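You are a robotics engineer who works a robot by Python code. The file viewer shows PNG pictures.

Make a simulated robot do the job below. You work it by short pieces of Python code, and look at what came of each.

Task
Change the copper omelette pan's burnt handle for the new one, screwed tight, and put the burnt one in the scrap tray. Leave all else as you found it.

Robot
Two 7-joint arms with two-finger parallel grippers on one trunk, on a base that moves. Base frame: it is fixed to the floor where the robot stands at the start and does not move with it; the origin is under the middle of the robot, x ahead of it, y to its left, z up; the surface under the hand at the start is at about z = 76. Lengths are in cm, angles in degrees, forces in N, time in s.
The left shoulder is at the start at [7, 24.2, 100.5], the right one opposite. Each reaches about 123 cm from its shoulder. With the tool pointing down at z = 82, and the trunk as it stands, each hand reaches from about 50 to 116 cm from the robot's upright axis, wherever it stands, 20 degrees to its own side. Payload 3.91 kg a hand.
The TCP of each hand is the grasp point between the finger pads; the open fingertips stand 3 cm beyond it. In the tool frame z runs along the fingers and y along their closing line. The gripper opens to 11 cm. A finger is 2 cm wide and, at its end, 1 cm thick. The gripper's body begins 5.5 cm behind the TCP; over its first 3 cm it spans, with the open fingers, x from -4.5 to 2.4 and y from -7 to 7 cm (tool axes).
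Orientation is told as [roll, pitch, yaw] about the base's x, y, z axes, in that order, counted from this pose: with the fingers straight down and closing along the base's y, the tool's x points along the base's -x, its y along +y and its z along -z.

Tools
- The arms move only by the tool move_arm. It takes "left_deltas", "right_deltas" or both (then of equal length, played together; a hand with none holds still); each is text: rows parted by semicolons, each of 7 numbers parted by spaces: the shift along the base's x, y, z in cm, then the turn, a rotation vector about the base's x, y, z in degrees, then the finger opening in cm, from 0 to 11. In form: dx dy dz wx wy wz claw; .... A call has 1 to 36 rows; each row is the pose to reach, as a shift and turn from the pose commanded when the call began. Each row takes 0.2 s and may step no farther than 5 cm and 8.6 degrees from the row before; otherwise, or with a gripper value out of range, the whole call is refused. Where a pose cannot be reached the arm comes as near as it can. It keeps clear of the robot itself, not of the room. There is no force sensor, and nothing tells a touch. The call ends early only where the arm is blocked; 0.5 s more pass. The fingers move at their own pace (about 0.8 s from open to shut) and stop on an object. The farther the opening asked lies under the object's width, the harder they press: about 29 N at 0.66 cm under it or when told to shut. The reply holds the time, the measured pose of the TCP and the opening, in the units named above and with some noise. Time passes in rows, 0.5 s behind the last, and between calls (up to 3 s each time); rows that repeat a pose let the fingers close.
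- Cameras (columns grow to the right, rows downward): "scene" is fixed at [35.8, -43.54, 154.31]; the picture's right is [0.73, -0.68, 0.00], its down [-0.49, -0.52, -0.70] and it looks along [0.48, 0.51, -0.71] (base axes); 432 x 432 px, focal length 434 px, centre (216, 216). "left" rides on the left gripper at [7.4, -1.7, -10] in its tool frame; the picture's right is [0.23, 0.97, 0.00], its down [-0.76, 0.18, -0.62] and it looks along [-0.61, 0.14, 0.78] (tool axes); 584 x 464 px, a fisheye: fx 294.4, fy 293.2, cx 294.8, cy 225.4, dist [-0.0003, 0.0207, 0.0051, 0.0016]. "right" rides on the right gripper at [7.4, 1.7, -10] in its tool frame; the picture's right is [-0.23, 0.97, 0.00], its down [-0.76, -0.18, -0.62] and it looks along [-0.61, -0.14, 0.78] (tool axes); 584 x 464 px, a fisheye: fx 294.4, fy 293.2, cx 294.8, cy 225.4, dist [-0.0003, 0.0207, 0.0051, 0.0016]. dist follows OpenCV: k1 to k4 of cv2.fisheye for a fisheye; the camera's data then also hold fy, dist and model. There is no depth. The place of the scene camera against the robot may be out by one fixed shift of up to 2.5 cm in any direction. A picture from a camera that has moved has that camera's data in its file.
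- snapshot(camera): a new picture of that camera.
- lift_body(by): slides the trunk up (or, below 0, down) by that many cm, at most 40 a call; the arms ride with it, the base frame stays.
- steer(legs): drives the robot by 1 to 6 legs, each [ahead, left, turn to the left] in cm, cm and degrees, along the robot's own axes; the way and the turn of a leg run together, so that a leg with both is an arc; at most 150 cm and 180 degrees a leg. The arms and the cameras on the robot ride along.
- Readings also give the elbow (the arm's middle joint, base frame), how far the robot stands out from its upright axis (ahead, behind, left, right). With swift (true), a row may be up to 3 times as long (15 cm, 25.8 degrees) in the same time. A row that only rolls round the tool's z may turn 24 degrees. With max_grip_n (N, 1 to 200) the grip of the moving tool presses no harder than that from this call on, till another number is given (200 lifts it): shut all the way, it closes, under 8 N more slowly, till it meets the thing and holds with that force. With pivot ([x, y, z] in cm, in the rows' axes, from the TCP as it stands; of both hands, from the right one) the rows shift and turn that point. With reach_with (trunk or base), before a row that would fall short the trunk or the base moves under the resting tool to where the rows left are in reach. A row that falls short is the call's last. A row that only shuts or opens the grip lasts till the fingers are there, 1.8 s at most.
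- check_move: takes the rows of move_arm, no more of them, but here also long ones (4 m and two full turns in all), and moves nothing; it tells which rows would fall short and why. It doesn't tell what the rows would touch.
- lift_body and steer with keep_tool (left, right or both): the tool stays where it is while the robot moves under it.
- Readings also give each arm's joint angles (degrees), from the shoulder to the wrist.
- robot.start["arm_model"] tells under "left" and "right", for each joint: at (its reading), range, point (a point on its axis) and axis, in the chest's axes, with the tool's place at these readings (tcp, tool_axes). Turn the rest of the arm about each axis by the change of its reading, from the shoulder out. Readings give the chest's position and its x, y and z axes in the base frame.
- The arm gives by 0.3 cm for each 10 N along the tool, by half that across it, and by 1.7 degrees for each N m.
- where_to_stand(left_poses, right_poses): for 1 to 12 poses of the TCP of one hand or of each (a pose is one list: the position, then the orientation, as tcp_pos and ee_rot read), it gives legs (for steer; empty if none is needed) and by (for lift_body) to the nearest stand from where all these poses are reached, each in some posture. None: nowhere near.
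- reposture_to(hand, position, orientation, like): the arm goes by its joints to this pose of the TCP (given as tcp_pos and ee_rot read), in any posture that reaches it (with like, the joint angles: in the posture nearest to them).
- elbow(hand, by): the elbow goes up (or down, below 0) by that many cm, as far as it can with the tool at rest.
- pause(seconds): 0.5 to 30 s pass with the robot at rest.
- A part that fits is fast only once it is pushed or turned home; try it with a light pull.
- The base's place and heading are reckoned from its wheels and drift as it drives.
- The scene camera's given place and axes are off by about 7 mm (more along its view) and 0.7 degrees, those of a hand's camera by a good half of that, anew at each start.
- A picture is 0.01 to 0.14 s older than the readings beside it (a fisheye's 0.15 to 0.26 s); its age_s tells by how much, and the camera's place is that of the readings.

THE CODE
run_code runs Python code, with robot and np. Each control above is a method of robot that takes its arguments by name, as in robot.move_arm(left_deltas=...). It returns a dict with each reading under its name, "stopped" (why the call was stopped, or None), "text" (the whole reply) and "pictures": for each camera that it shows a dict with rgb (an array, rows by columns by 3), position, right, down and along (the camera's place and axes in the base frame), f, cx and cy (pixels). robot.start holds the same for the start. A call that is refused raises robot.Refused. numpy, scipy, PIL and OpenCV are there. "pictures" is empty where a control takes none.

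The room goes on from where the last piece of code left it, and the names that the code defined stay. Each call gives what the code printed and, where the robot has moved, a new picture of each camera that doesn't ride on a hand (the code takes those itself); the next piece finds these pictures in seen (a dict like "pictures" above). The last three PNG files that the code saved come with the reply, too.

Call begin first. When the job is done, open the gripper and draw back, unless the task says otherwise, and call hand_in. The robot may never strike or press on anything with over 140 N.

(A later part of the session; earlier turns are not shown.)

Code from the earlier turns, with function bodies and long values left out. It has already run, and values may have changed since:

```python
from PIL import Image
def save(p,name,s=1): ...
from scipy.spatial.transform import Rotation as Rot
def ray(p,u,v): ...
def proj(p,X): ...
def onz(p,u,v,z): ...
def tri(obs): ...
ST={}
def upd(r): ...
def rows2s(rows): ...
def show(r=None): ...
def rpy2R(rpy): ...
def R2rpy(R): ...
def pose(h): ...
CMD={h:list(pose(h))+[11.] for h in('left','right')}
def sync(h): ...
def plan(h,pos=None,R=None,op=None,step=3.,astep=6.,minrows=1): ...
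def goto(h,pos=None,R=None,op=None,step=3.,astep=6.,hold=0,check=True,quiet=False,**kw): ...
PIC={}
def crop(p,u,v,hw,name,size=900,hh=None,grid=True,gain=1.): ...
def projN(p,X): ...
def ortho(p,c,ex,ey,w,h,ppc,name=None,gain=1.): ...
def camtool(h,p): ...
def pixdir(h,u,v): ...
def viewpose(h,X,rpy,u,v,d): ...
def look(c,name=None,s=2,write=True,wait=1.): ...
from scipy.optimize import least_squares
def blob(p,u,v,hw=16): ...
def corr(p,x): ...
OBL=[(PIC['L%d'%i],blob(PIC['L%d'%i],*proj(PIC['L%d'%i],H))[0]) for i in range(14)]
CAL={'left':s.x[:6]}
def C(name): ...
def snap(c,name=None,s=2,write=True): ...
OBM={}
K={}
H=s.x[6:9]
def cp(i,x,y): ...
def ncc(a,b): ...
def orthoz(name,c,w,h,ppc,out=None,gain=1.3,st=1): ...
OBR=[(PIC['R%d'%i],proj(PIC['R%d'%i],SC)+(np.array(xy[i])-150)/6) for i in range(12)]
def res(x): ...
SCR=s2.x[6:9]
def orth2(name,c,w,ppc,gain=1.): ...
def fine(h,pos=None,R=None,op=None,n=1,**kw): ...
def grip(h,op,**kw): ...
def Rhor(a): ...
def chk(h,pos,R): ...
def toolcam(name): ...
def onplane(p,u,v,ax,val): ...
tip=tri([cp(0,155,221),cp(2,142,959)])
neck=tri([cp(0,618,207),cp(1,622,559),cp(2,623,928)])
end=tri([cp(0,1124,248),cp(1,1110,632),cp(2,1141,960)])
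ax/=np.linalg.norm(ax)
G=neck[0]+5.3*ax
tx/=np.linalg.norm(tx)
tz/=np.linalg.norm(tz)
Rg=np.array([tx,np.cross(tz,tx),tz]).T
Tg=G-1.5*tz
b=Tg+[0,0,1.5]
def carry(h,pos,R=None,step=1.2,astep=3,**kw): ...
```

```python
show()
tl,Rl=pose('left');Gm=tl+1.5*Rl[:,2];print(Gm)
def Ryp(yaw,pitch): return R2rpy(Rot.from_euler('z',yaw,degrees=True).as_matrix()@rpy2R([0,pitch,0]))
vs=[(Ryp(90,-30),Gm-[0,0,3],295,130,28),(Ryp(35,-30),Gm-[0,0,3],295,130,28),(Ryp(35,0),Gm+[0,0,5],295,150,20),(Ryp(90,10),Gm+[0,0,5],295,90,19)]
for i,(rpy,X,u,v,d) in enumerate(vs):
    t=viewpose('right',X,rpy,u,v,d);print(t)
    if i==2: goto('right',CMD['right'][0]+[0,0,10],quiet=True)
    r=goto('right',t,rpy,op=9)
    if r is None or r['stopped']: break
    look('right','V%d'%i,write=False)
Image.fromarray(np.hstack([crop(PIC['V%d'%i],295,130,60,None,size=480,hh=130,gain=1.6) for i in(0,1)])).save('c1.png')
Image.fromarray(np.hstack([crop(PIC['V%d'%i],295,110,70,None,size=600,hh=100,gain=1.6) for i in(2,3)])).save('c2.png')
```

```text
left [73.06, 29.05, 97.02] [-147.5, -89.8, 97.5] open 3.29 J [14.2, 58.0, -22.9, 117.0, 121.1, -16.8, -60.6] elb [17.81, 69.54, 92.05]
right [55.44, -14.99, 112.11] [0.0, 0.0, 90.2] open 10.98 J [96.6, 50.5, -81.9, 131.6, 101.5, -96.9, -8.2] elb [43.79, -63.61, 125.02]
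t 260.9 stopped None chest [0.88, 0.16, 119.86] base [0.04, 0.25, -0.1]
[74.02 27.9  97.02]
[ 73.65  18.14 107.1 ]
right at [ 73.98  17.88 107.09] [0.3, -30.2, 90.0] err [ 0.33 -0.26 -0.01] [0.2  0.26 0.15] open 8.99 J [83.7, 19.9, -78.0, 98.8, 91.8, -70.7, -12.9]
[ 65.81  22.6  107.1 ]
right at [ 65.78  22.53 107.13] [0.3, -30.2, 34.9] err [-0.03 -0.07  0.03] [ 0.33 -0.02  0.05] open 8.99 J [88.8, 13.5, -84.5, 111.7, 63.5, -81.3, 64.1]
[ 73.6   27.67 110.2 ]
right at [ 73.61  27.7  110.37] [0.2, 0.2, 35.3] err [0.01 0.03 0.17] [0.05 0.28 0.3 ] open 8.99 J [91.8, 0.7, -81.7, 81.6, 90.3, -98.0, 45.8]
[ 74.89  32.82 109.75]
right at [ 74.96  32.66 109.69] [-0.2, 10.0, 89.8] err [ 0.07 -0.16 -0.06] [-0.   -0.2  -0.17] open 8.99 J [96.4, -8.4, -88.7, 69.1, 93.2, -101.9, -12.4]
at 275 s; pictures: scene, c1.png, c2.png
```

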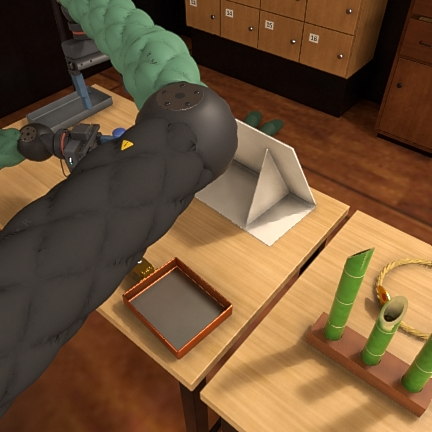

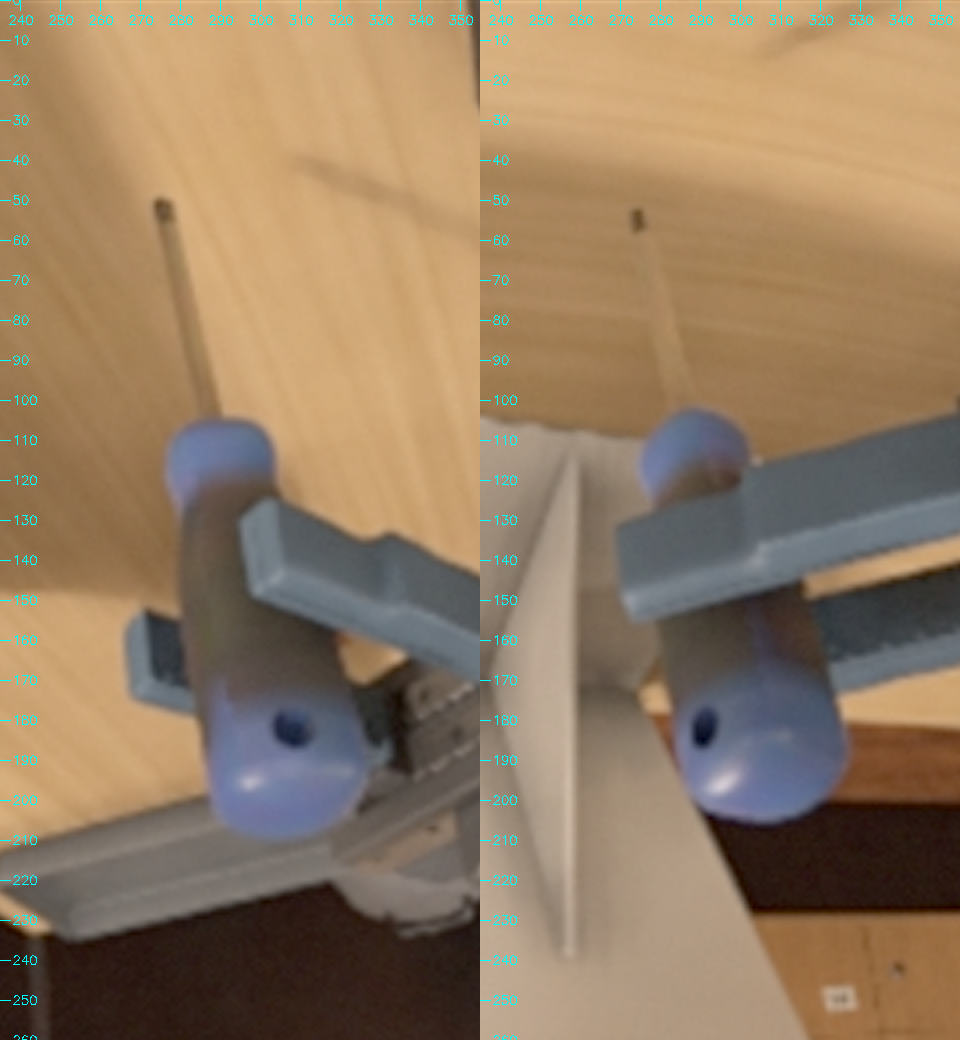

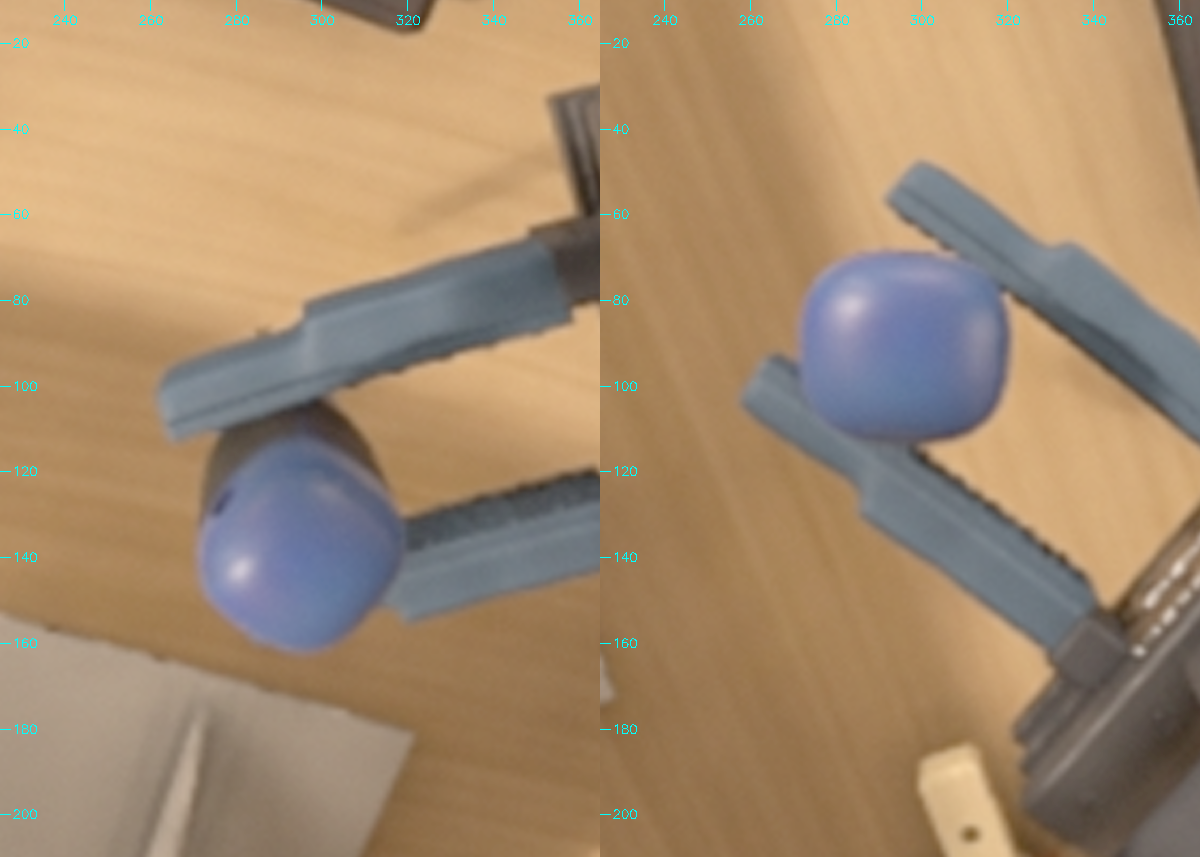

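```python
def c1(i,x,y): return (C('V%d'%i),295+(x-480*i-240)/4,130+(y-520)/4)
def c2(i,x,y): return (C('V%d'%i),295+(x-600*(i-2)-300)/(600/140),110+(y-428.6)/(600/140))
tipH=tri([c1(0,162,198),c1(1,635,208)]);print('tip',tipH)
holeH=tri([c1(0,294,728),c1(1,705,726),c2(2,222,503)]);print('hole',holeH)
buttH=tri([c1(0,289,780),c1(1,763,750),c2(2,301,550),c2(3,904,347)]);print('butt',buttH)
col=tri([c1(0,221,465),c1(1,695,460)]);print('collar',col)
a=buttH[0]-tipH[0];print(a/np.linalg.norm(a),np.linalg.norm(a))
orthoz('V3',buttH[0],8,8,100,'c1')
```

```text
tip (array([74.33, 27.33, 81.63]), [0.09, 0.09])
hole (array([ 73.36,  26.73, 100.49]), [0.06, 0.09, 0.06])
butt (array([ 73.72,  28.21, 100.69]), [0.14, 0.19, 0.06, 0.11])
collar (array([73.98, 27.72, 92.58]), [0.05, 0.05])
[-0.03  0.05  1.  ] 19.091640739525637
at 275 s; pictures: c1.png
```

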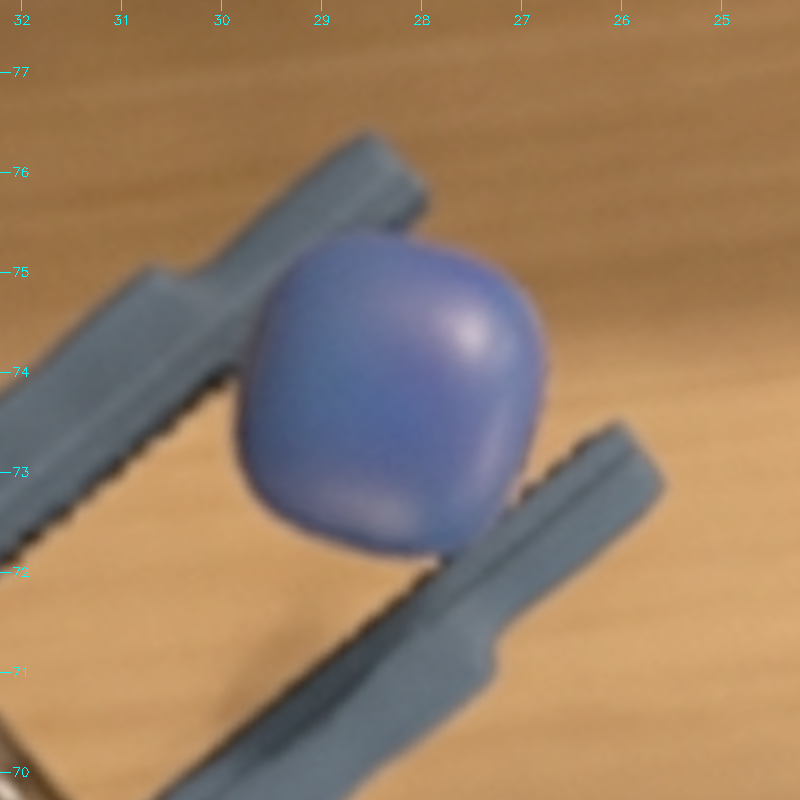

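```python
def Raxis(z,yaw):
    z=np.array(z,float);z/=np.linalg.norm(z)
    y=np.array([-np.sin(np.radians(yaw)),np.cos(np.radians(yaw)),0]);y-=y@z*z;y/=np.linalg.norm(y)
    return np.array([np.cross(y,z),y,z]).T
a=buttH[0]-tipH[0];a/=np.linalg.norm(a)
Rh=Raxis(-a,76)
def onaxis(z): return tipH[0]+a*(z-tipH[0][2])/a[2]
fine('right',onaxis(107),Rh,op=6)
look('right','h1',write=False)
fine('right',onaxis(101.7),Rh,op=6,step=1)
look('right','h2',write=False);snap('left','h3',write=False)
Image.fromarray(np.hstack([crop(PIC[n],300,160,110,None,size=450,hh=150,gain=1.6) for n in('h1','h2','h3')])).save('c1.png');show()
```

```text
right at [ 73.38  28.55 107.03] [-2.7, 2.2, 76.2] err [-0.14  0.05  0.03] [-0.14 -0.26  0.21] open 6.01 J [94.6, -0.6, -88.4, 81.1, 91.4, -94.4, 5.5]
right at [ 73.66  28.38 101.74] [-2.2, 2.0, 75.6] err [-0.02  0.12  0.04] [ 0.17  0.18 -0.41] open 6.01 J [91.1, -0.3, -90.5, 81.3, 88.7, -91.6, 5.9]
left [73.13, 29.06, 97.01] [-148.5, -89.7, 98.7] open 3.29 J [13.9, 57.7, -23.1, 117.0, 120.8, -16.7, -61.1] elb [17.4, 68.92, 92.22]
right [73.66, 28.38, 101.74] [-2.1, 2.1, 75.7] open 6.01 J [91.1, -0.3, -90.5, 81.3, 88.7, -91.6, 5.9] elb [61.0, -20.21, 121.72]
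t 283.9 stopped None chest [0.96, 0.59, 120.72] base [0.04, 0.25, -0.1]
at 284 s; pictures: scene, c1.png
```

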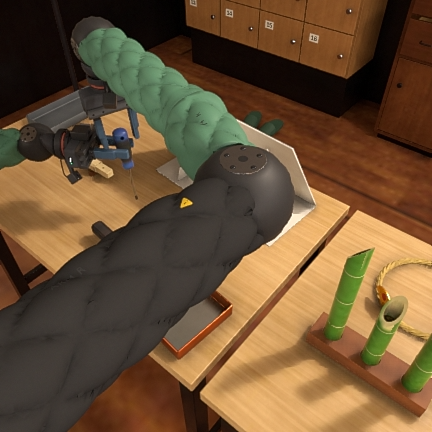

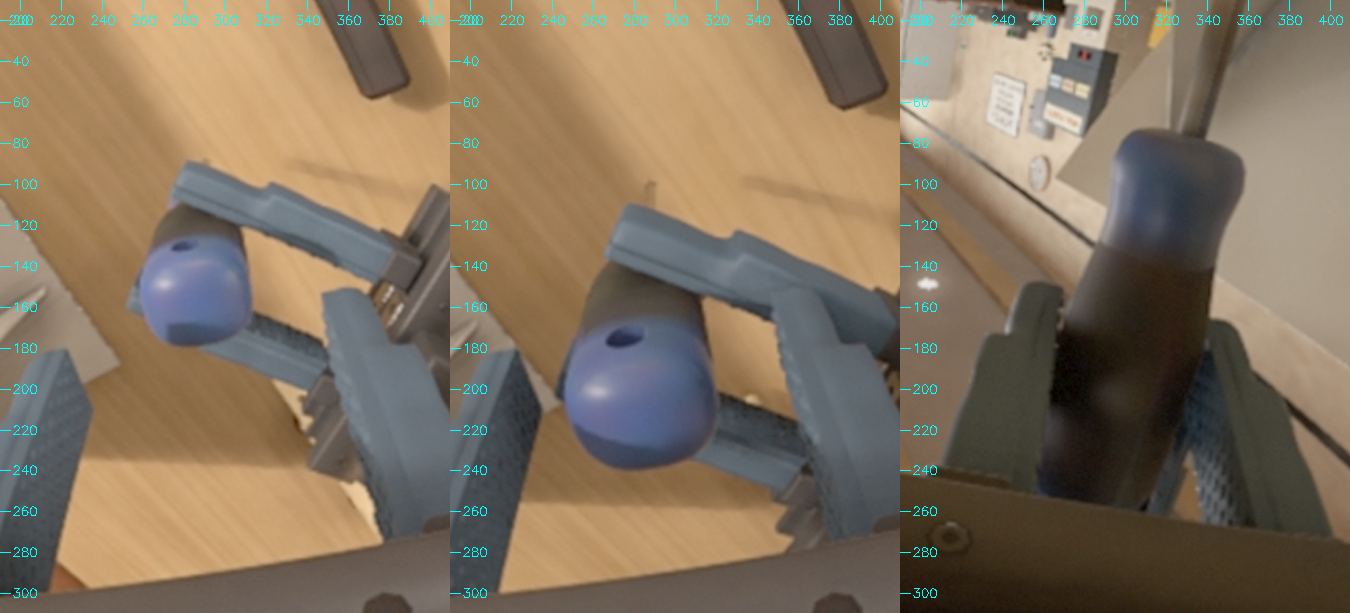

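```python
goto('right',onaxis(101.45),step=.5,quiet=True)
grip('right',0)
print(ST['left_opening'],ST['left_tcp_pos'])
snap('right','h1',write=False)
assert 2.7<ST['right_opening']<3.4
grip('left',4.6)
upd(robot.pause(seconds=1));print(ST['right_opening'])
snap('right','h2',write=False);snap('left','h3',write=False)
Image.fromarray(np.hstack([crop(PIC[n],300,160,110,None,size=450,hh=150,gain=1.6) for n in('h1','h2','h3')])).save('c1.png');show()
```

```text
right grip 3.14 [73.68, 28.3, 101.42] [-2.4, 2.2, 75.4] None
3.29 [73.03, 29.17, 96.9]
left grip 4.57 [73.2, 29.17, 97.0] [-147.9, -89.6, 98.0] None
3.14
left [73.19, 29.17, 96.99] [-147.7, -89.6, 98.0] open 4.57 J [13.8, 57.6, -23.0, 117.0, 120.9, -16.6, -61.1] elb [17.37, 69.0, 92.01]
right [73.65, 28.32, 101.47] [-2.2, 2.3, 75.6] open 3.14 J [90.9, -0.3, -90.6, 81.3, 88.6, -91.7, 5.9] elb [61.21, -20.36, 121.72]
t 288.7 stopped None chest [0.96, 0.59, 120.72] base [0.04, 0.25, -0.1]
at 289 s; pictures: scene, c1.png
```

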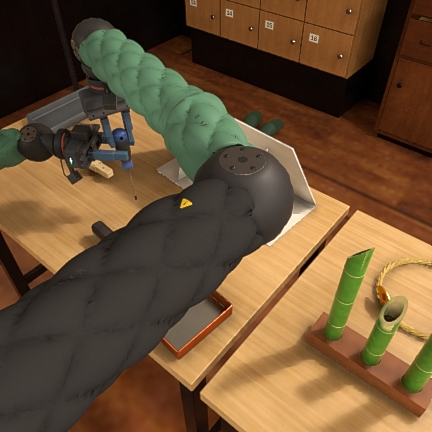

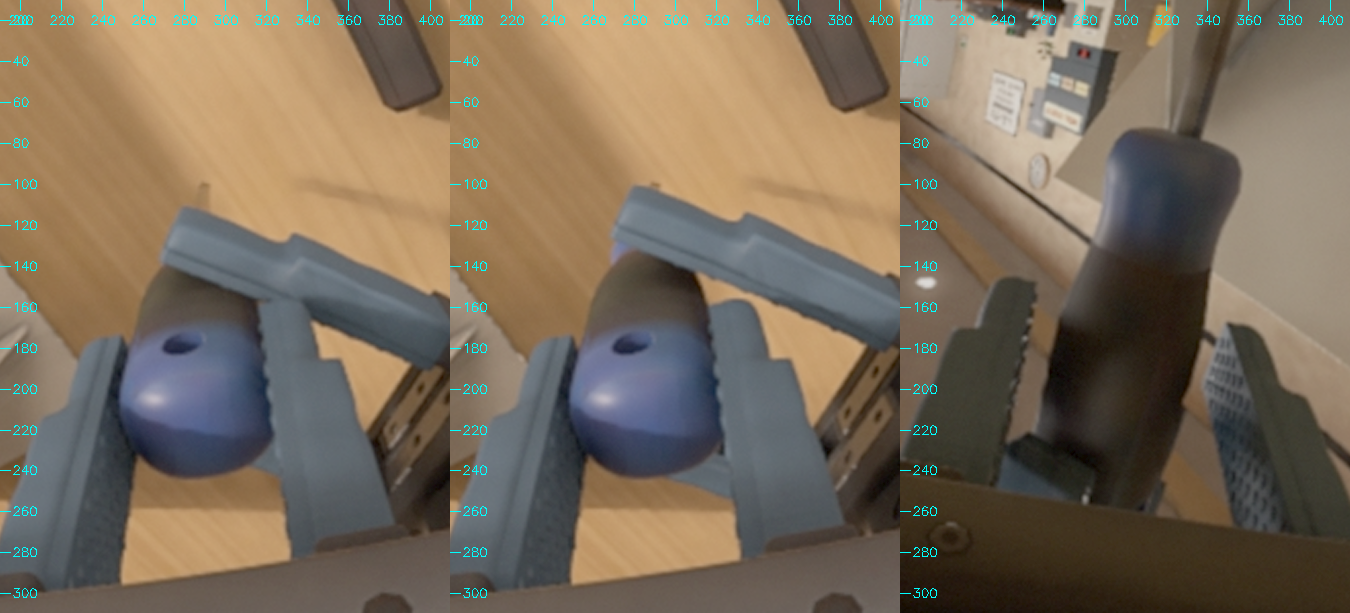

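```python
grip('left',6.5)
tr,Rr=pose('right')
tipT=Rr.T@(tipH[0]-tr);print('tip in right tool',tipT)
fine('right',[73.6,28.5,101.5],[0,0,40],step=1,astep=3)
tr,Rr=pose('right');tipW=tr+Rr@tipT;axW=tr-tipW;axW/=np.linalg.norm(axW)
Gp=tipW+axW*(10.15+2.0);print(tipW,Gp)
Rl=Rhor(-50)
fine('left',Gp-0.7*Rl[:,2],Rl,step=1)
look('right','h1',write=False);snap('left','h2',write=False)
grip('left',0);print(ST['right_opening'],ST['right_tcp_pos'])
snap('left','h3',write=False)
Image.fromarray(np.hstack([crop(PIC[n],300,160,110,None,size=450,hh=150,gain=1.6) for n in('h1','h2','h3')])).save('c1.png');show()
```

```text
left grip 6.49 [73.16, 29.14, 97.0] [-139.4, -89.4, 89.5] None
tip in right tool [-0.01 -0.14 19.88]
right at [ 73.54  28.45 101.34] [0.2, -0.2, 40.1] err [-0.06 -0.05 -0.16] [ 0.28 -0.02  0.1 ] open 3.14 J [89.4, 0.5, -88.7, 81.6, 88.7, -90.5, 41.0]
[73.64 28.45 81.46] [73.58 28.45 93.61]
left at [72.9  29.01 93.47] [17.0, -89.8, -66.8] err [-0.23  0.02 -0.14] [0.18 0.08 0.2 ] open 6.49 J [11.2, 55.1, -21.8, 115.5, 120.8, -18.1, -64.5]
left grip 2.4 [73.16, 29.04, 93.63] [44.6, -89.8, -94.6] None
3.14 [73.52, 28.41, 101.45]
left [73.16, 29.04, 93.63] [44.6, -89.8, -94.6] open 2.4 J [11.2, 54.9, -21.5, 115.3, 120.9, -18.6, -64.8] elb [16.34, 67.87, 89.48]
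right [73.52, 28.41, 101.45] [0.3, 0.2, 39.8] open 3.14 J [89.7, 0.4, -88.8, 81.4, 89.4, -90.7, 41.1] elb [61.05, -20.95, 120.18]
t 301.1 stopped None chest [1.19, 0.61, 120.43] base [0.04, 0.25, -0.1]
at 301 s; pictures: scene, c1.png
```

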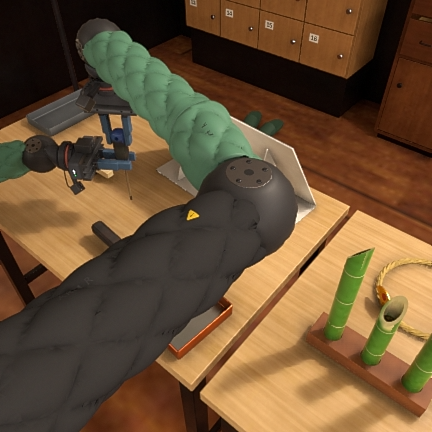

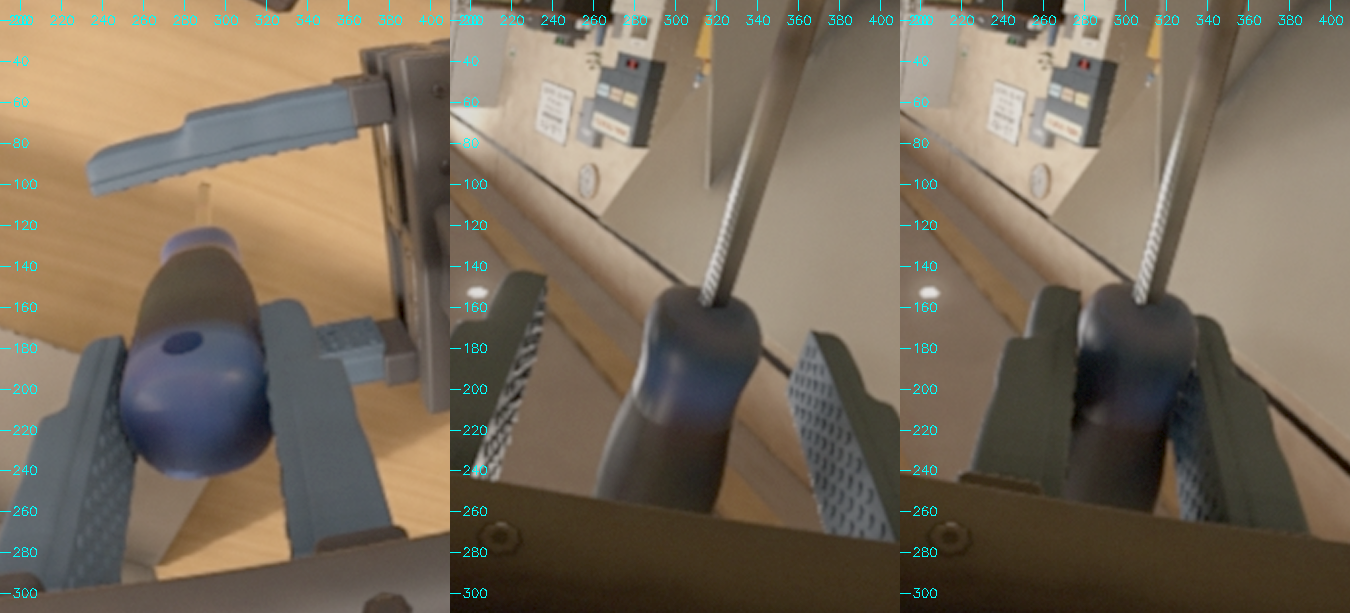

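```python
grip('right',4.3)
print(ST['left_opening'])
snap('right','h1',write=False)
assert ST['left_opening']>2.2
fine('right',[73.58,28.47,98.2],[0,0,40],step=1)
snap('right','h2',write=False)
q=toolcam('h2');print(proj(q,[0,0,16.7]),proj(q,[0,0,-2.8]))
Image.fromarray(np.hstack([crop(PIC[n],290,190,110,None,size=550,hh=150,gain=1.6) for n in('h1','h2')])).save('c1.png');show()
```

```text
right grip 4.31 [73.54, 28.45, 101.48] [-0.1, -0.3, 39.9] None
2.4
right at [73.51 28.4  98.19] [0.1, 0.1, 40.3] err [-0.07 -0.07 -0.01] [0.01 0.14 0.3 ] open 4.31 J [88.4, 0.3, -90.9, 81.3, 88.3, -88.6, 40.8]
[289.37 107.96] [281.24 274.04]
left [72.94, 28.93, 93.64] [26.2, -89.9, -76.4] open 2.4 J [11.3, 54.9, -21.8, 115.2, 121.7, -18.8, -65.5] elb [16.5, 67.5, 89.85]
right [73.51, 28.4, 98.19] [0.1, 0.1, 40.3] open 4.31 J [88.4, 0.3, -90.9, 81.3, 88.3, -88.6, 40.8] elb [60.95, -20.75, 119.36]
t 306.1 stopped None chest [1.12, 0.57, 120.61] base [0.04, 0.25, -0.1]
at 306 s; pictures: scene, c1.png
```

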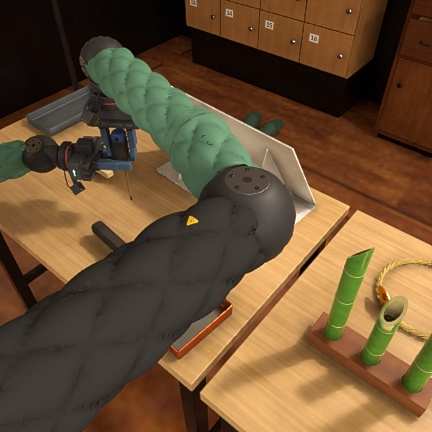

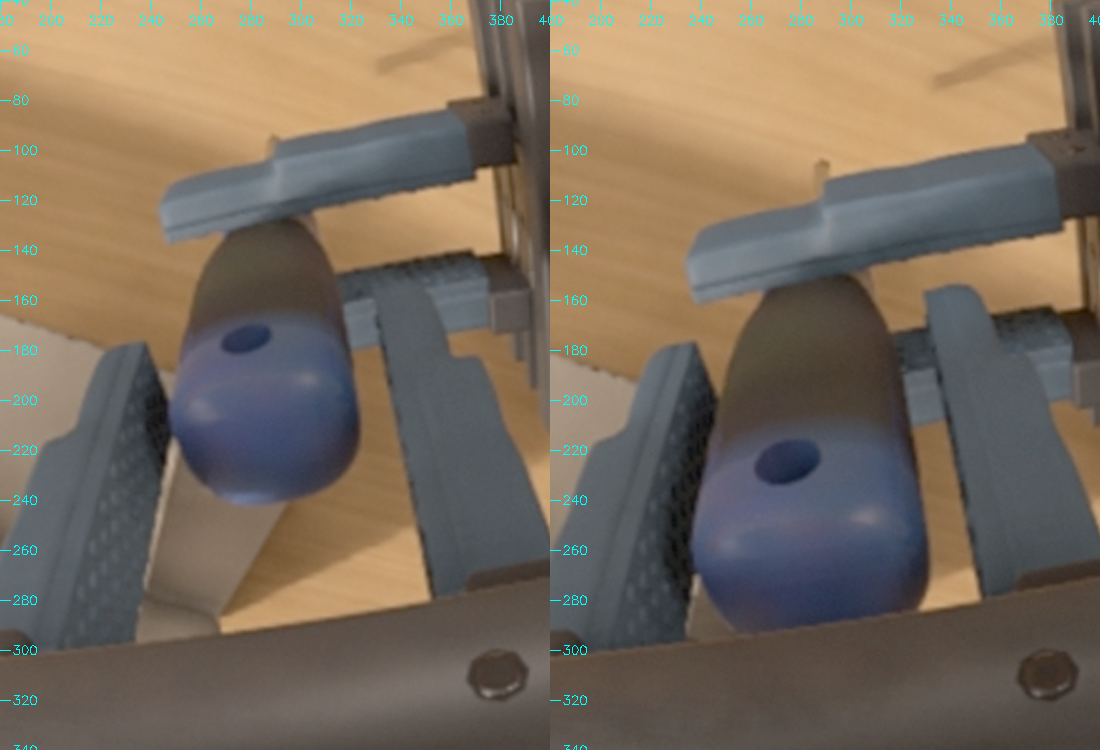

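```python
snap('left','h3',write=False)
crop(PIC['h3'],300,200,70,'c1',size=900,gain=1.8)
Image.fromarray(np.hstack([crop(PIC['R0'],175,215,50,None,size=600,gain=1.8),crop(PIC['R0'],410,170,50,None,size=600,gain=1.8)])).save('c2.png')
```

```text
at 306 s; pictures: c1.png, c2.png
```

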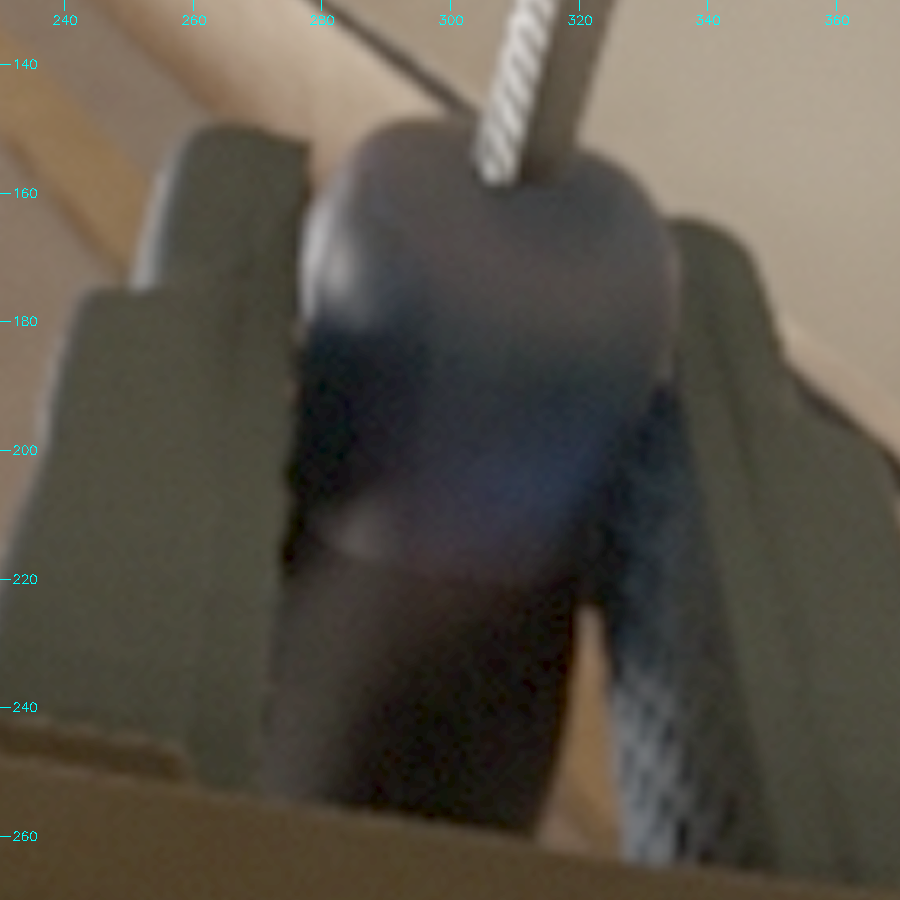

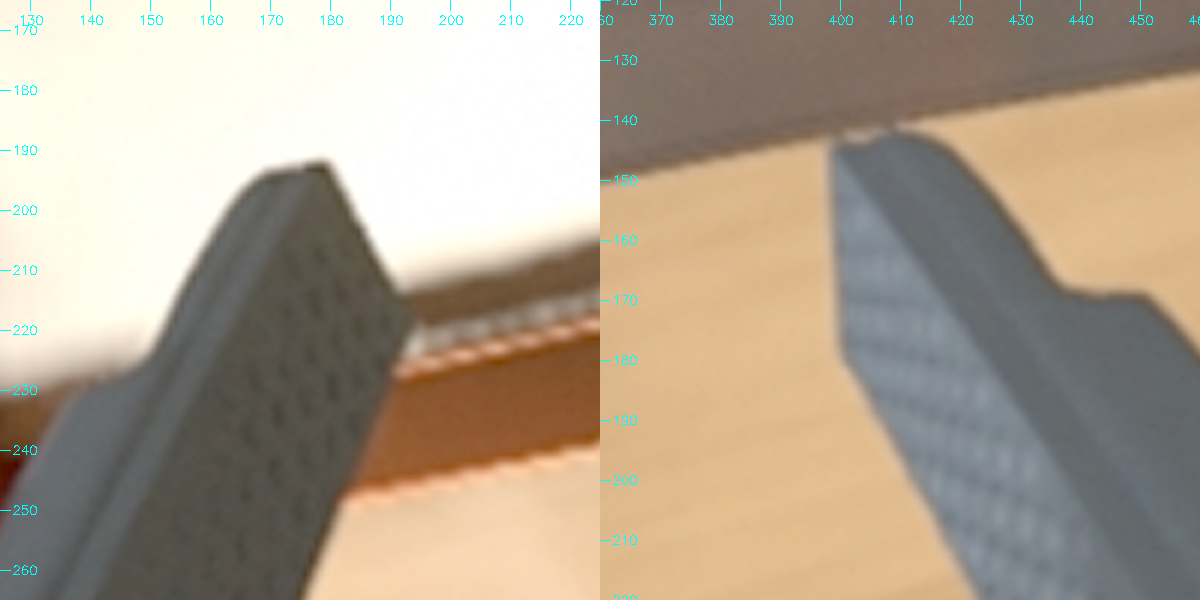

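```python
FC={'left':[((1,-1),(193.5,138)),((-1,-1),(192.5,172)),((1,1),(404,181.5)),((-1,1),(391,208))],
    'right':[((1,-1),(179.3,191.7)),((-1,-1),(193.5,218)),((1,1),(398,143.5)),((-1,1),(400,178.5))]}
def nomcam(h):
    sg=-1 if h=='left' else 1
    q=dict(PIC['R0']);names=['L%d'%i for i in range(14)] if h=='left' else ['R%d'%i for i in range(12)]
    cs=[camtool(h,PIC[n]) for n in names]
    q['position']=np.mean([c[0] for c in cs],0);M=np.mean([c[1] for c in cs],0)
    q['right'],q['down'],q['along']=M.T
    return q
NOM={h:nomcam(h) for h in('left','right')}
for h in NOM: print(NOM[h]['position'])
def res(x,wf=2):
    xl,xr=x[:6],x[6:12];Hh=x[12:15];Kk=x[15:30].reshape(5,3);Sr=x[30:33];w,zt,e=x[33:36]
    r=[proj(corr(p,xl),Hh)-uv for p,uv in OBL]
    r+=[(proj(corr(PIC['M%d'%i],xl),Kk['ABCDS'.index(k)])-uv)*.6 for (i,k),uv in OBM.items()]
    r+=[proj(corr(p,xr),Sr)-uv for p,uv in OBR]
    r+=[(Sr-Kk[4])/.1]
    for h,xx in(('left',xl),('right',xr)):
        r+=[wf*(proj(corr(NOM[h],xx),[sx*w,sy*(5.5+e),zt])-uv) for (sx,sy),uv in FC[h]]
    return np.concatenate(r+[x[:12]/.4*.4,[e/.05,(zt-3)/.15]])
x0=np.r_[CAL['left'],CAL['right'],H,np.concatenate([K[k] for k in 'ABCDS']),SCR,1,3,0]
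s3=least_squares(res,x0);print(s3.x.reshape(-1,3),np.std(s3.fun));print(s3.fun[-30:-14]/2)
for h,xx in(('left',s3.x[:6]),('right',s3.x[6:12])):
    for nm,c in(('old',CAL[h]),('new',xx)):
        q=corr(NOM[h],c);print(h,nm,q['position'],proj(q,[0,0,16.7]),proj(q,[0,0,19.9]),proj(q,[0,0,-2.8]),proj(q,[1.5,0,-2.3]))
```

```text
[  7.46  -1.7  -10.07]
[  7.41   1.73 -10.04]
[[-0.39  0.5   0.18]
 [ 0.19  0.27  0.66]
 [ 0.4  -0.08  0.74]
 [ 0.11 -0.21  0.31]
 [76.28 46.33 79.44]
 [61.87 13.19 81.  ]
 [64.63 13.29 81.06]
 [64.85  7.9  80.97]
 [62.03  7.82 80.96]
 [63.35 10.98 81.25]
 [63.39 10.99 81.21]
 [ 0.94  3.03  0.07]] 0.6789015945779784
[ 0.03  0.74 -0.71 -0.45 -0.33 -0.55 -0.42  0.47 -0.08 -0.56  0.24  0.98 -0.11  0.43 -0.19 -0.68]
left old [  7.01  -1.84 -10.24] [296.1  104.99] [295.82  97.1 ] [300.94 254.41] [311.09 212.56]
left new [  6.88  -1.97 -10.24] [295.89 105.29] [295.44  97.5 ] [303.83 253.57] [314.12 211.33]
right old [ 7.04  2.05 -9.42] [290.19 107.55] [290.55  99.13] [284.17 272.66] [272.18 229.71]
right new [ 6.93  2.03 -9.42] [290.45 107.56] [290.85  99.26] [283.62 271.51] [271.68 227.98]
at 306 s; pictures: none, as the robot has not moved
```

```python
CAL['left']=s3.x[:6];CAL['right']=s3.x[6:12];H=s3.x[12:15]
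for j,k in enumerate('ABCDS'): K[k]=s3.x[15+3*j:18+3*j]
SC=K['S'];SCR=s3.x[30:33]
tr,Rr=pose('right')
fine('right',tr+Rr@[.18,0,0],Raxis(Rr@[.009,-.008,1],40))
grip('right',0);print(ST['left_opening'])
assert 2.9<ST['right_opening']<3.3
grip('left',6.5)
snap('right','h1',write=False)
goto('left',CMD['left'][0]-9*Rl[:,2],step=1.5)
look('right','h2',write=False)
Image.fromarray(np.hstack([crop(PIC[n],290,190,110,None,size=550,hh=150,gain=1.6) for n in('h1','h2')])).save('c1.png');show()
```

```text
right at [73.26 28.36 98.17] [-0.5, 0.6, 39.8] err [-0.11  0.08 -0.02] [-0.1 -0.1 -0.2] open 4.31 J [88.6, 0.1, -91.1, 81.2, 88.4, -89.3, 41.4]
right grip 3.15 [73.16, 28.43, 98.19] [-0.7, 0.8, 39.7] None
2.4
left grip 6.54 [73.05, 28.94, 93.5] [68.5, -89.7, -118.7] None
left at [66.98 35.66 93.63] [67.9, -89.7, -118.1] err [-0.37 -0.22  0.02] [ 0.26 -0.14 -0.2 ] open 6.54 J [-5.0, 56.2, -4.7, 118.6, 129.3, -25.1, -73.0]
left [66.99, 35.65, 93.63] [67.3, -89.7, -117.5] open 6.54 J [-5.0, 56.2, -4.7, 118.6, 129.3, -25.1, -73.0] elb [7.86, 68.91, 89.95]
right [73.19, 28.46, 98.18] [-0.6, 0.9, 39.8] open 3.15 J [88.5, 0.0, -91.0, 81.0, 88.5, -89.5, 41.3] elb [61.17, -20.8, 119.08]
t 315.4 stopped None chest [1.03, 0.72, 120.53] base [0.04, 0.25, -0.1]
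at 315 s; pictures: scene, c1.png
```

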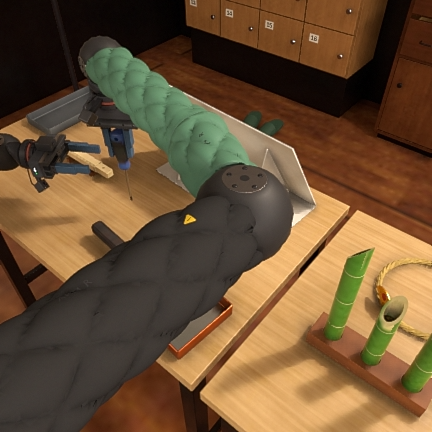

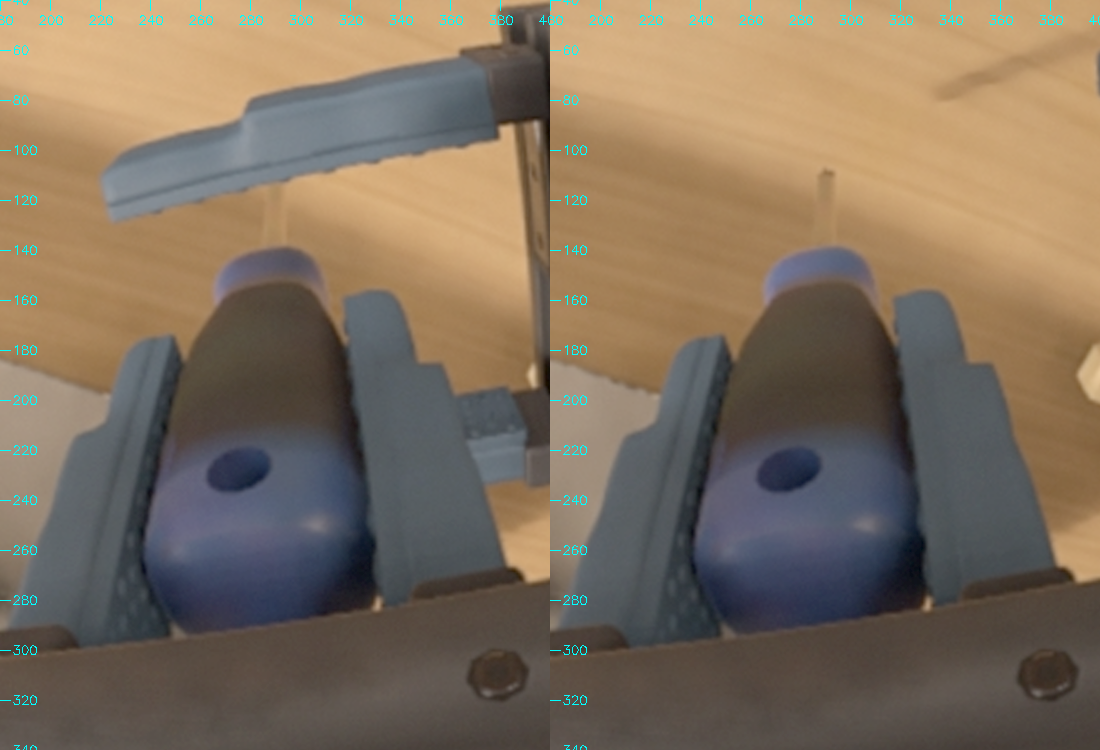

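```python
grip('left',11)
tl,Rl=pose('left');c,dr=pixdir('left',310,110);Xt=tl+Rl@(c+16*dr);print(Xt)
TIP=np.array([0,0,16.75])
carry('right',[73.2,28.5,Xt[2]+16.75],[0,0,40])
carry('right',Xt+[0,0,16.75],[0,0,-50],astep=6)
yaws=[-50,-5,40,85,130,175,220]
for i,yw in enumerate(yaws):
    goto('right',None,[0,0,yw],astep=8,quiet=True)
    p=look('left','T%d'%i,write=False);p['other']=pose('right');print(yw,ST['right_tcp_pos'],ST['right_ee_rot'],ST['right_joint angles'][6],ST['right_opening'])
ims=[crop(PIC['T%d'%i],310,120,25,None,size=300,hh=35,gain=1.5) for i in range(7)]
ims+=[ims[0]*0]
Image.fromarray(np.vstack([np.hstack(ims[:4]),np.hstack(ims[4:])])).save('c1.png');save(PIC['T6'],'c2.png',1.5)
```

```text
left grip 10.99 [67.14, 35.72, 93.65] [56.8, -89.7, -107.0] None
[70.64 31.64 90.33]
right at [ 73.14  28.71 107.16] [-0.5, 0.1, 39.7] err [-0.06  0.21  0.08] [-0.45 -0.24 -0.3 ] open 3.15 J [93.5, 0.0, -87.5, 81.3, 92.5, -93.0, 41.7]
right at [ 70.52  31.88 107.17] [-0.6, -0.1, -49.9] err [-0.12  0.24  0.09] [-0.46  0.39  0.1 ] open 3.15 J [94.1, -2.8, -88.0, 81.0, 93.7, -92.6, 133.8]
-50 [70.57, 31.83, 107.14] [-0.5, -0.2, -50.1] 134.1 3.15
-5 [70.55, 31.75, 107.16] [-0.6, 0.1, -5.3] 89.3 3.15
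40 [70.74, 31.77, 107.21] [-0.4, 0.2, 39.6] 44.4 3.15
85 [70.57, 31.62, 107.23] [-0.3, 0.4, 84.7] -0.5 3.15
130 [70.66, 31.61, 107.27] [-0.4, 0.1, 129.6] -45.3 3.15
175 [70.69, 31.76, 107.08] [-0.2, 0.1, 174.6] -90.5 3.15
220 [70.71, 31.7, 107.13] [-0.3, 0.0, -140.3] -135.7 3.15
at 341 s; pictures: scene, c1.png, c2.png
```

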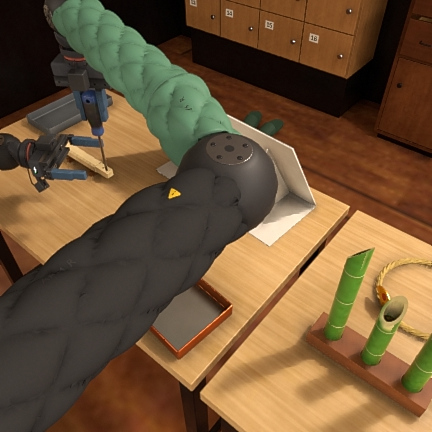

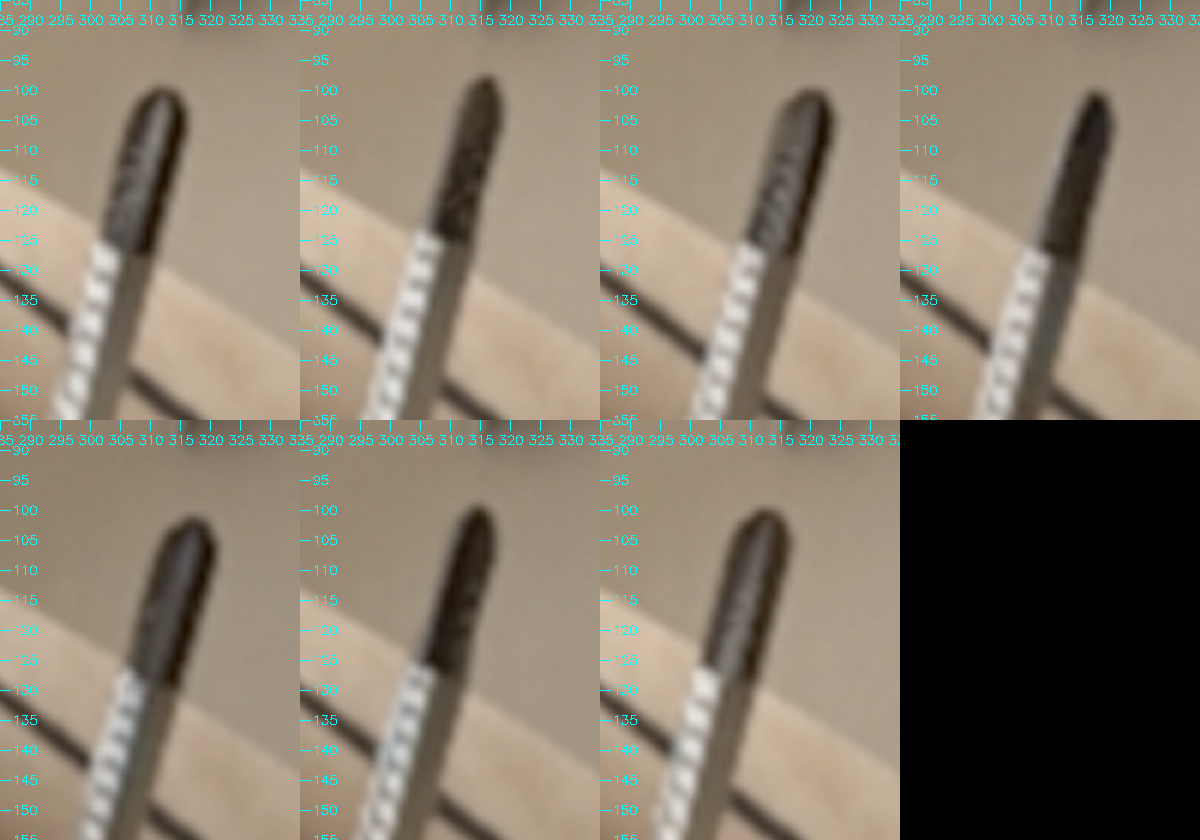

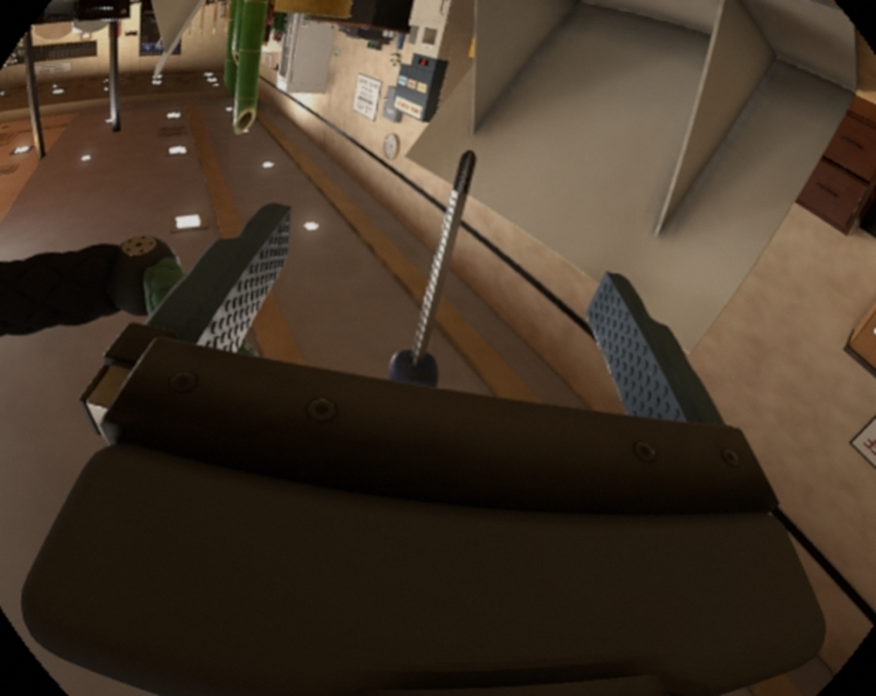

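```python
uvs=[(312.5,99.6),(316.3,97.5),(320.8,99.7),(317.8,100),(317.7,101),(315.2,99.2),(313,99.7)]
lat=np.array([np.cos(np.radians(40)),np.sin(np.radians(40)),0])
def res(x):
    return np.concatenate([proj(C('T%d'%i),PIC['T%d'%i]['other'][0]+PIC['T%d'%i]['other'][1]@x[:3]+x[3]*lat)-uvs[i] for i in range(7)])
s4=least_squares(res,[0,0,16.75,0]);print(s4.x,s4.fun.reshape(-1,2).T)
TIP=s4.x[:3]
q=toolcam('h2');print(proj(q,TIP))
hd=((K['A']+K['B'])-(K['C']+K['D']));hd[2]=0;hd/=np.linalg.norm(hd);print(hd,np.degrees(np.arctan2(-hd[0],hd[1])))
def Rhold(hd,tilt):
    # tool points along -hd, leaning down; camera on the upper side
    t=np.radians(tilt);z=-hd*np.sin(t)+np.array([0,0,-np.cos(t)]);x=-hd*np.cos(t)+np.array([0,0,np.sin(t)])
    return np.array([x,np.cross(z,x),z]).T
carry('right',[68,5,108],[0,0,182],astep=6)
for tilt in (45,55,65):
    print(robot.where_to_stand(left_poses=[[62.8,25,80.5]+list(R2rpy(Rhold(hd,tilt))),[62.8,34,80.5]+list(R2rpy(Rhold(hd,tilt))),[75,59,79.5]+list(R2rpy(Rhold(hd,tilt)))])['text'])
    chk('left',[62.8,38,92],Rhold(hd,tilt))
```

```text
[-0.25 -0.03 17.06 -0.01] [[ 0.72 -0.98  0.3  -0.93 -0.01  1.19 -0.33]
 [-1.95  0.87  1.05  0.69  1.25 -0.42 -1.46]]
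[291.3  109.33]
[-0.04  1.    0.  ] 2.0072844748622023
right at [ 68.1    4.9  108.07] [-0.4, 0.2, -178.1] err [ 0.1  -0.1   0.07] [ 0.41 -0.19 -0.1 ] open 3.15 J [89.9, 25.6, -82.8, 108.5, 91.7, -96.2, -98.9]
legs: [[7.5, 0.0, 0.0]]
by: 0.0
[62.8, 38, 92] every row is in reach
legs: [[7.5, 0.0, 0.0]]
by: 0.0
[62.8, 38, 92] every row is in reach
legs: [[7.5, 7.5, 0.0]]
by: 0.0
[62.8, 38, 92] every row is in reach
at 346 s; pictures: scene
```

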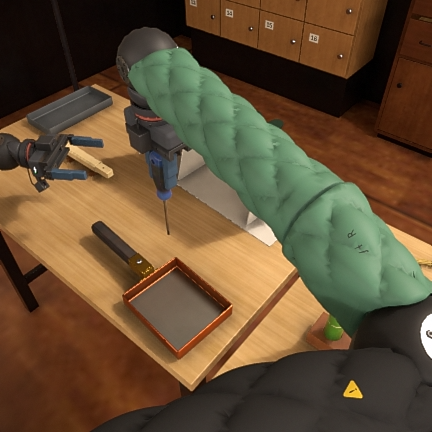

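```python
hn=np.array([-np.sin(np.radians(6.7)),np.cos(np.radians(6.7)),0])
for tilt in (35,45,55):
    for pos,hh in (([62.8,25,80.5],hd),([62.8,34,80.5],hd),([75,59,79.5],hn)):
        print(tilt,robot.where_to_stand(left_poses=[pos+list(R2rpy(Rhold(hh,tilt)))])['text'].replace('\n',' '),end=' ')
        chk('left',pos,Rhold(hh,tilt))
```

```text
35 legs: [] by: 0.0 [62.8, 25, 80.5] every row is in reach
35 legs: [] by: 0.0 [62.8, 34, 80.5] every row is in reach
35 legs: [] by: -10.0 [75, 59, 79.5] every row is in reach
45 legs: [] by: 0.0 [62.8, 25, 80.5] every row is in reach
45 legs: [] by: 0.0 [62.8, 34, 80.5] every row is in reach
45 legs: [[7.5, 0.0, 0.0]] by: 0.0 [75, 59, 79.5] every row is in reach
55 legs: [] by: 0.0 [62.8, 25, 80.5] every row is in reach
55 legs: [] by: 0.0 [62.8, 34, 80.5] every row is in reach
55 legs: [[7.5, 0.0, 0.0]] by: 0.0 [75, 59, 79.5] every row is in reach
at 346 s; pictures: scene
```

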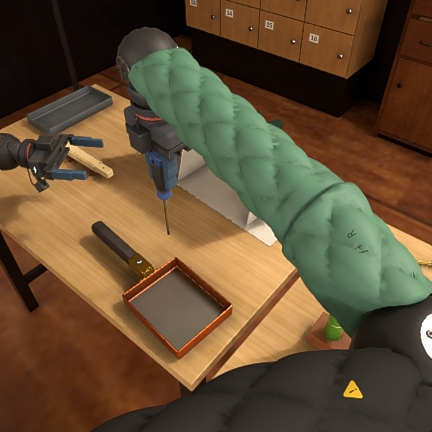

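```python
carry('right',[66,0,106],quiet=True)
goto('left',[66,40,98],[0,-20,-30],op=7,quiet=True)
goto('left',[65,38,96],[0,0,30])
Rb=Rhold(hd,60)
goto('left',[63,30,90],Rb);show()
# socket bottom corner and handle end
c0=proj(C('M3'),[63.9,11,80.3])
print(onplane(C('M3'),341.2,125.2,0,K['A'][0]))
mouth=(K['A']+K['B'])/2
Tb=mouth+hd*11.3;Tb[2]=80.4;print(Tb)
fine('left',Tb+[0,0,5],Rb)
look('left','e1')
```

```text
left at [64.95 37.8  95.89] [0.1, 0.2, 30.0] err [-0.05 -0.2  -0.11] [-0.01  0.22 -0.  ] open 7.0 J [45.8, 62.4, -43.2, 119.7, 76.1, -104.1, 77.4]
left at [62.97 29.83 89.96] [-0.5, 60.2, 91.3] err [-0.03 -0.17 -0.04] [-0.19 -0.25 -0.27] open 7.0 J [18.0, 62.2, -26.5, 114.7, 115.5, -62.3, 114.4]
left [62.97, 29.83, 89.96] [-0.5, 60.2, 91.3] open 7.0 J [18.0, 62.2, -26.5, 114.7, 115.5, -62.3, 114.4] elb [18.3, 71.39, 96.9]
right [65.95, 0.18, 106.2] [-0.4, 0.2, -178.1] open 3.15 J [88.2, 31.2, -82.9, 114.2, 90.6, -95.7, -99.1] elb [55.03, -49.07, 120.11]
t 356.6 stopped None chest [1.01, 0.35, 121.19] base [0.04, 0.25, -0.1]
[61.87 13.19 78.5 ]
[62.85 24.53 80.4 ]
left at [62.89 24.6  85.32] [0.5, 60.2, 92.1] err [ 0.04  0.07 -0.08] [-0.21  0.24 -0.34] open 7.0 J [18.9, 57.2, -31.4, 114.6, 108.9, -59.7, 116.9]
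at 361 s; pictures: scene, e1.png
```

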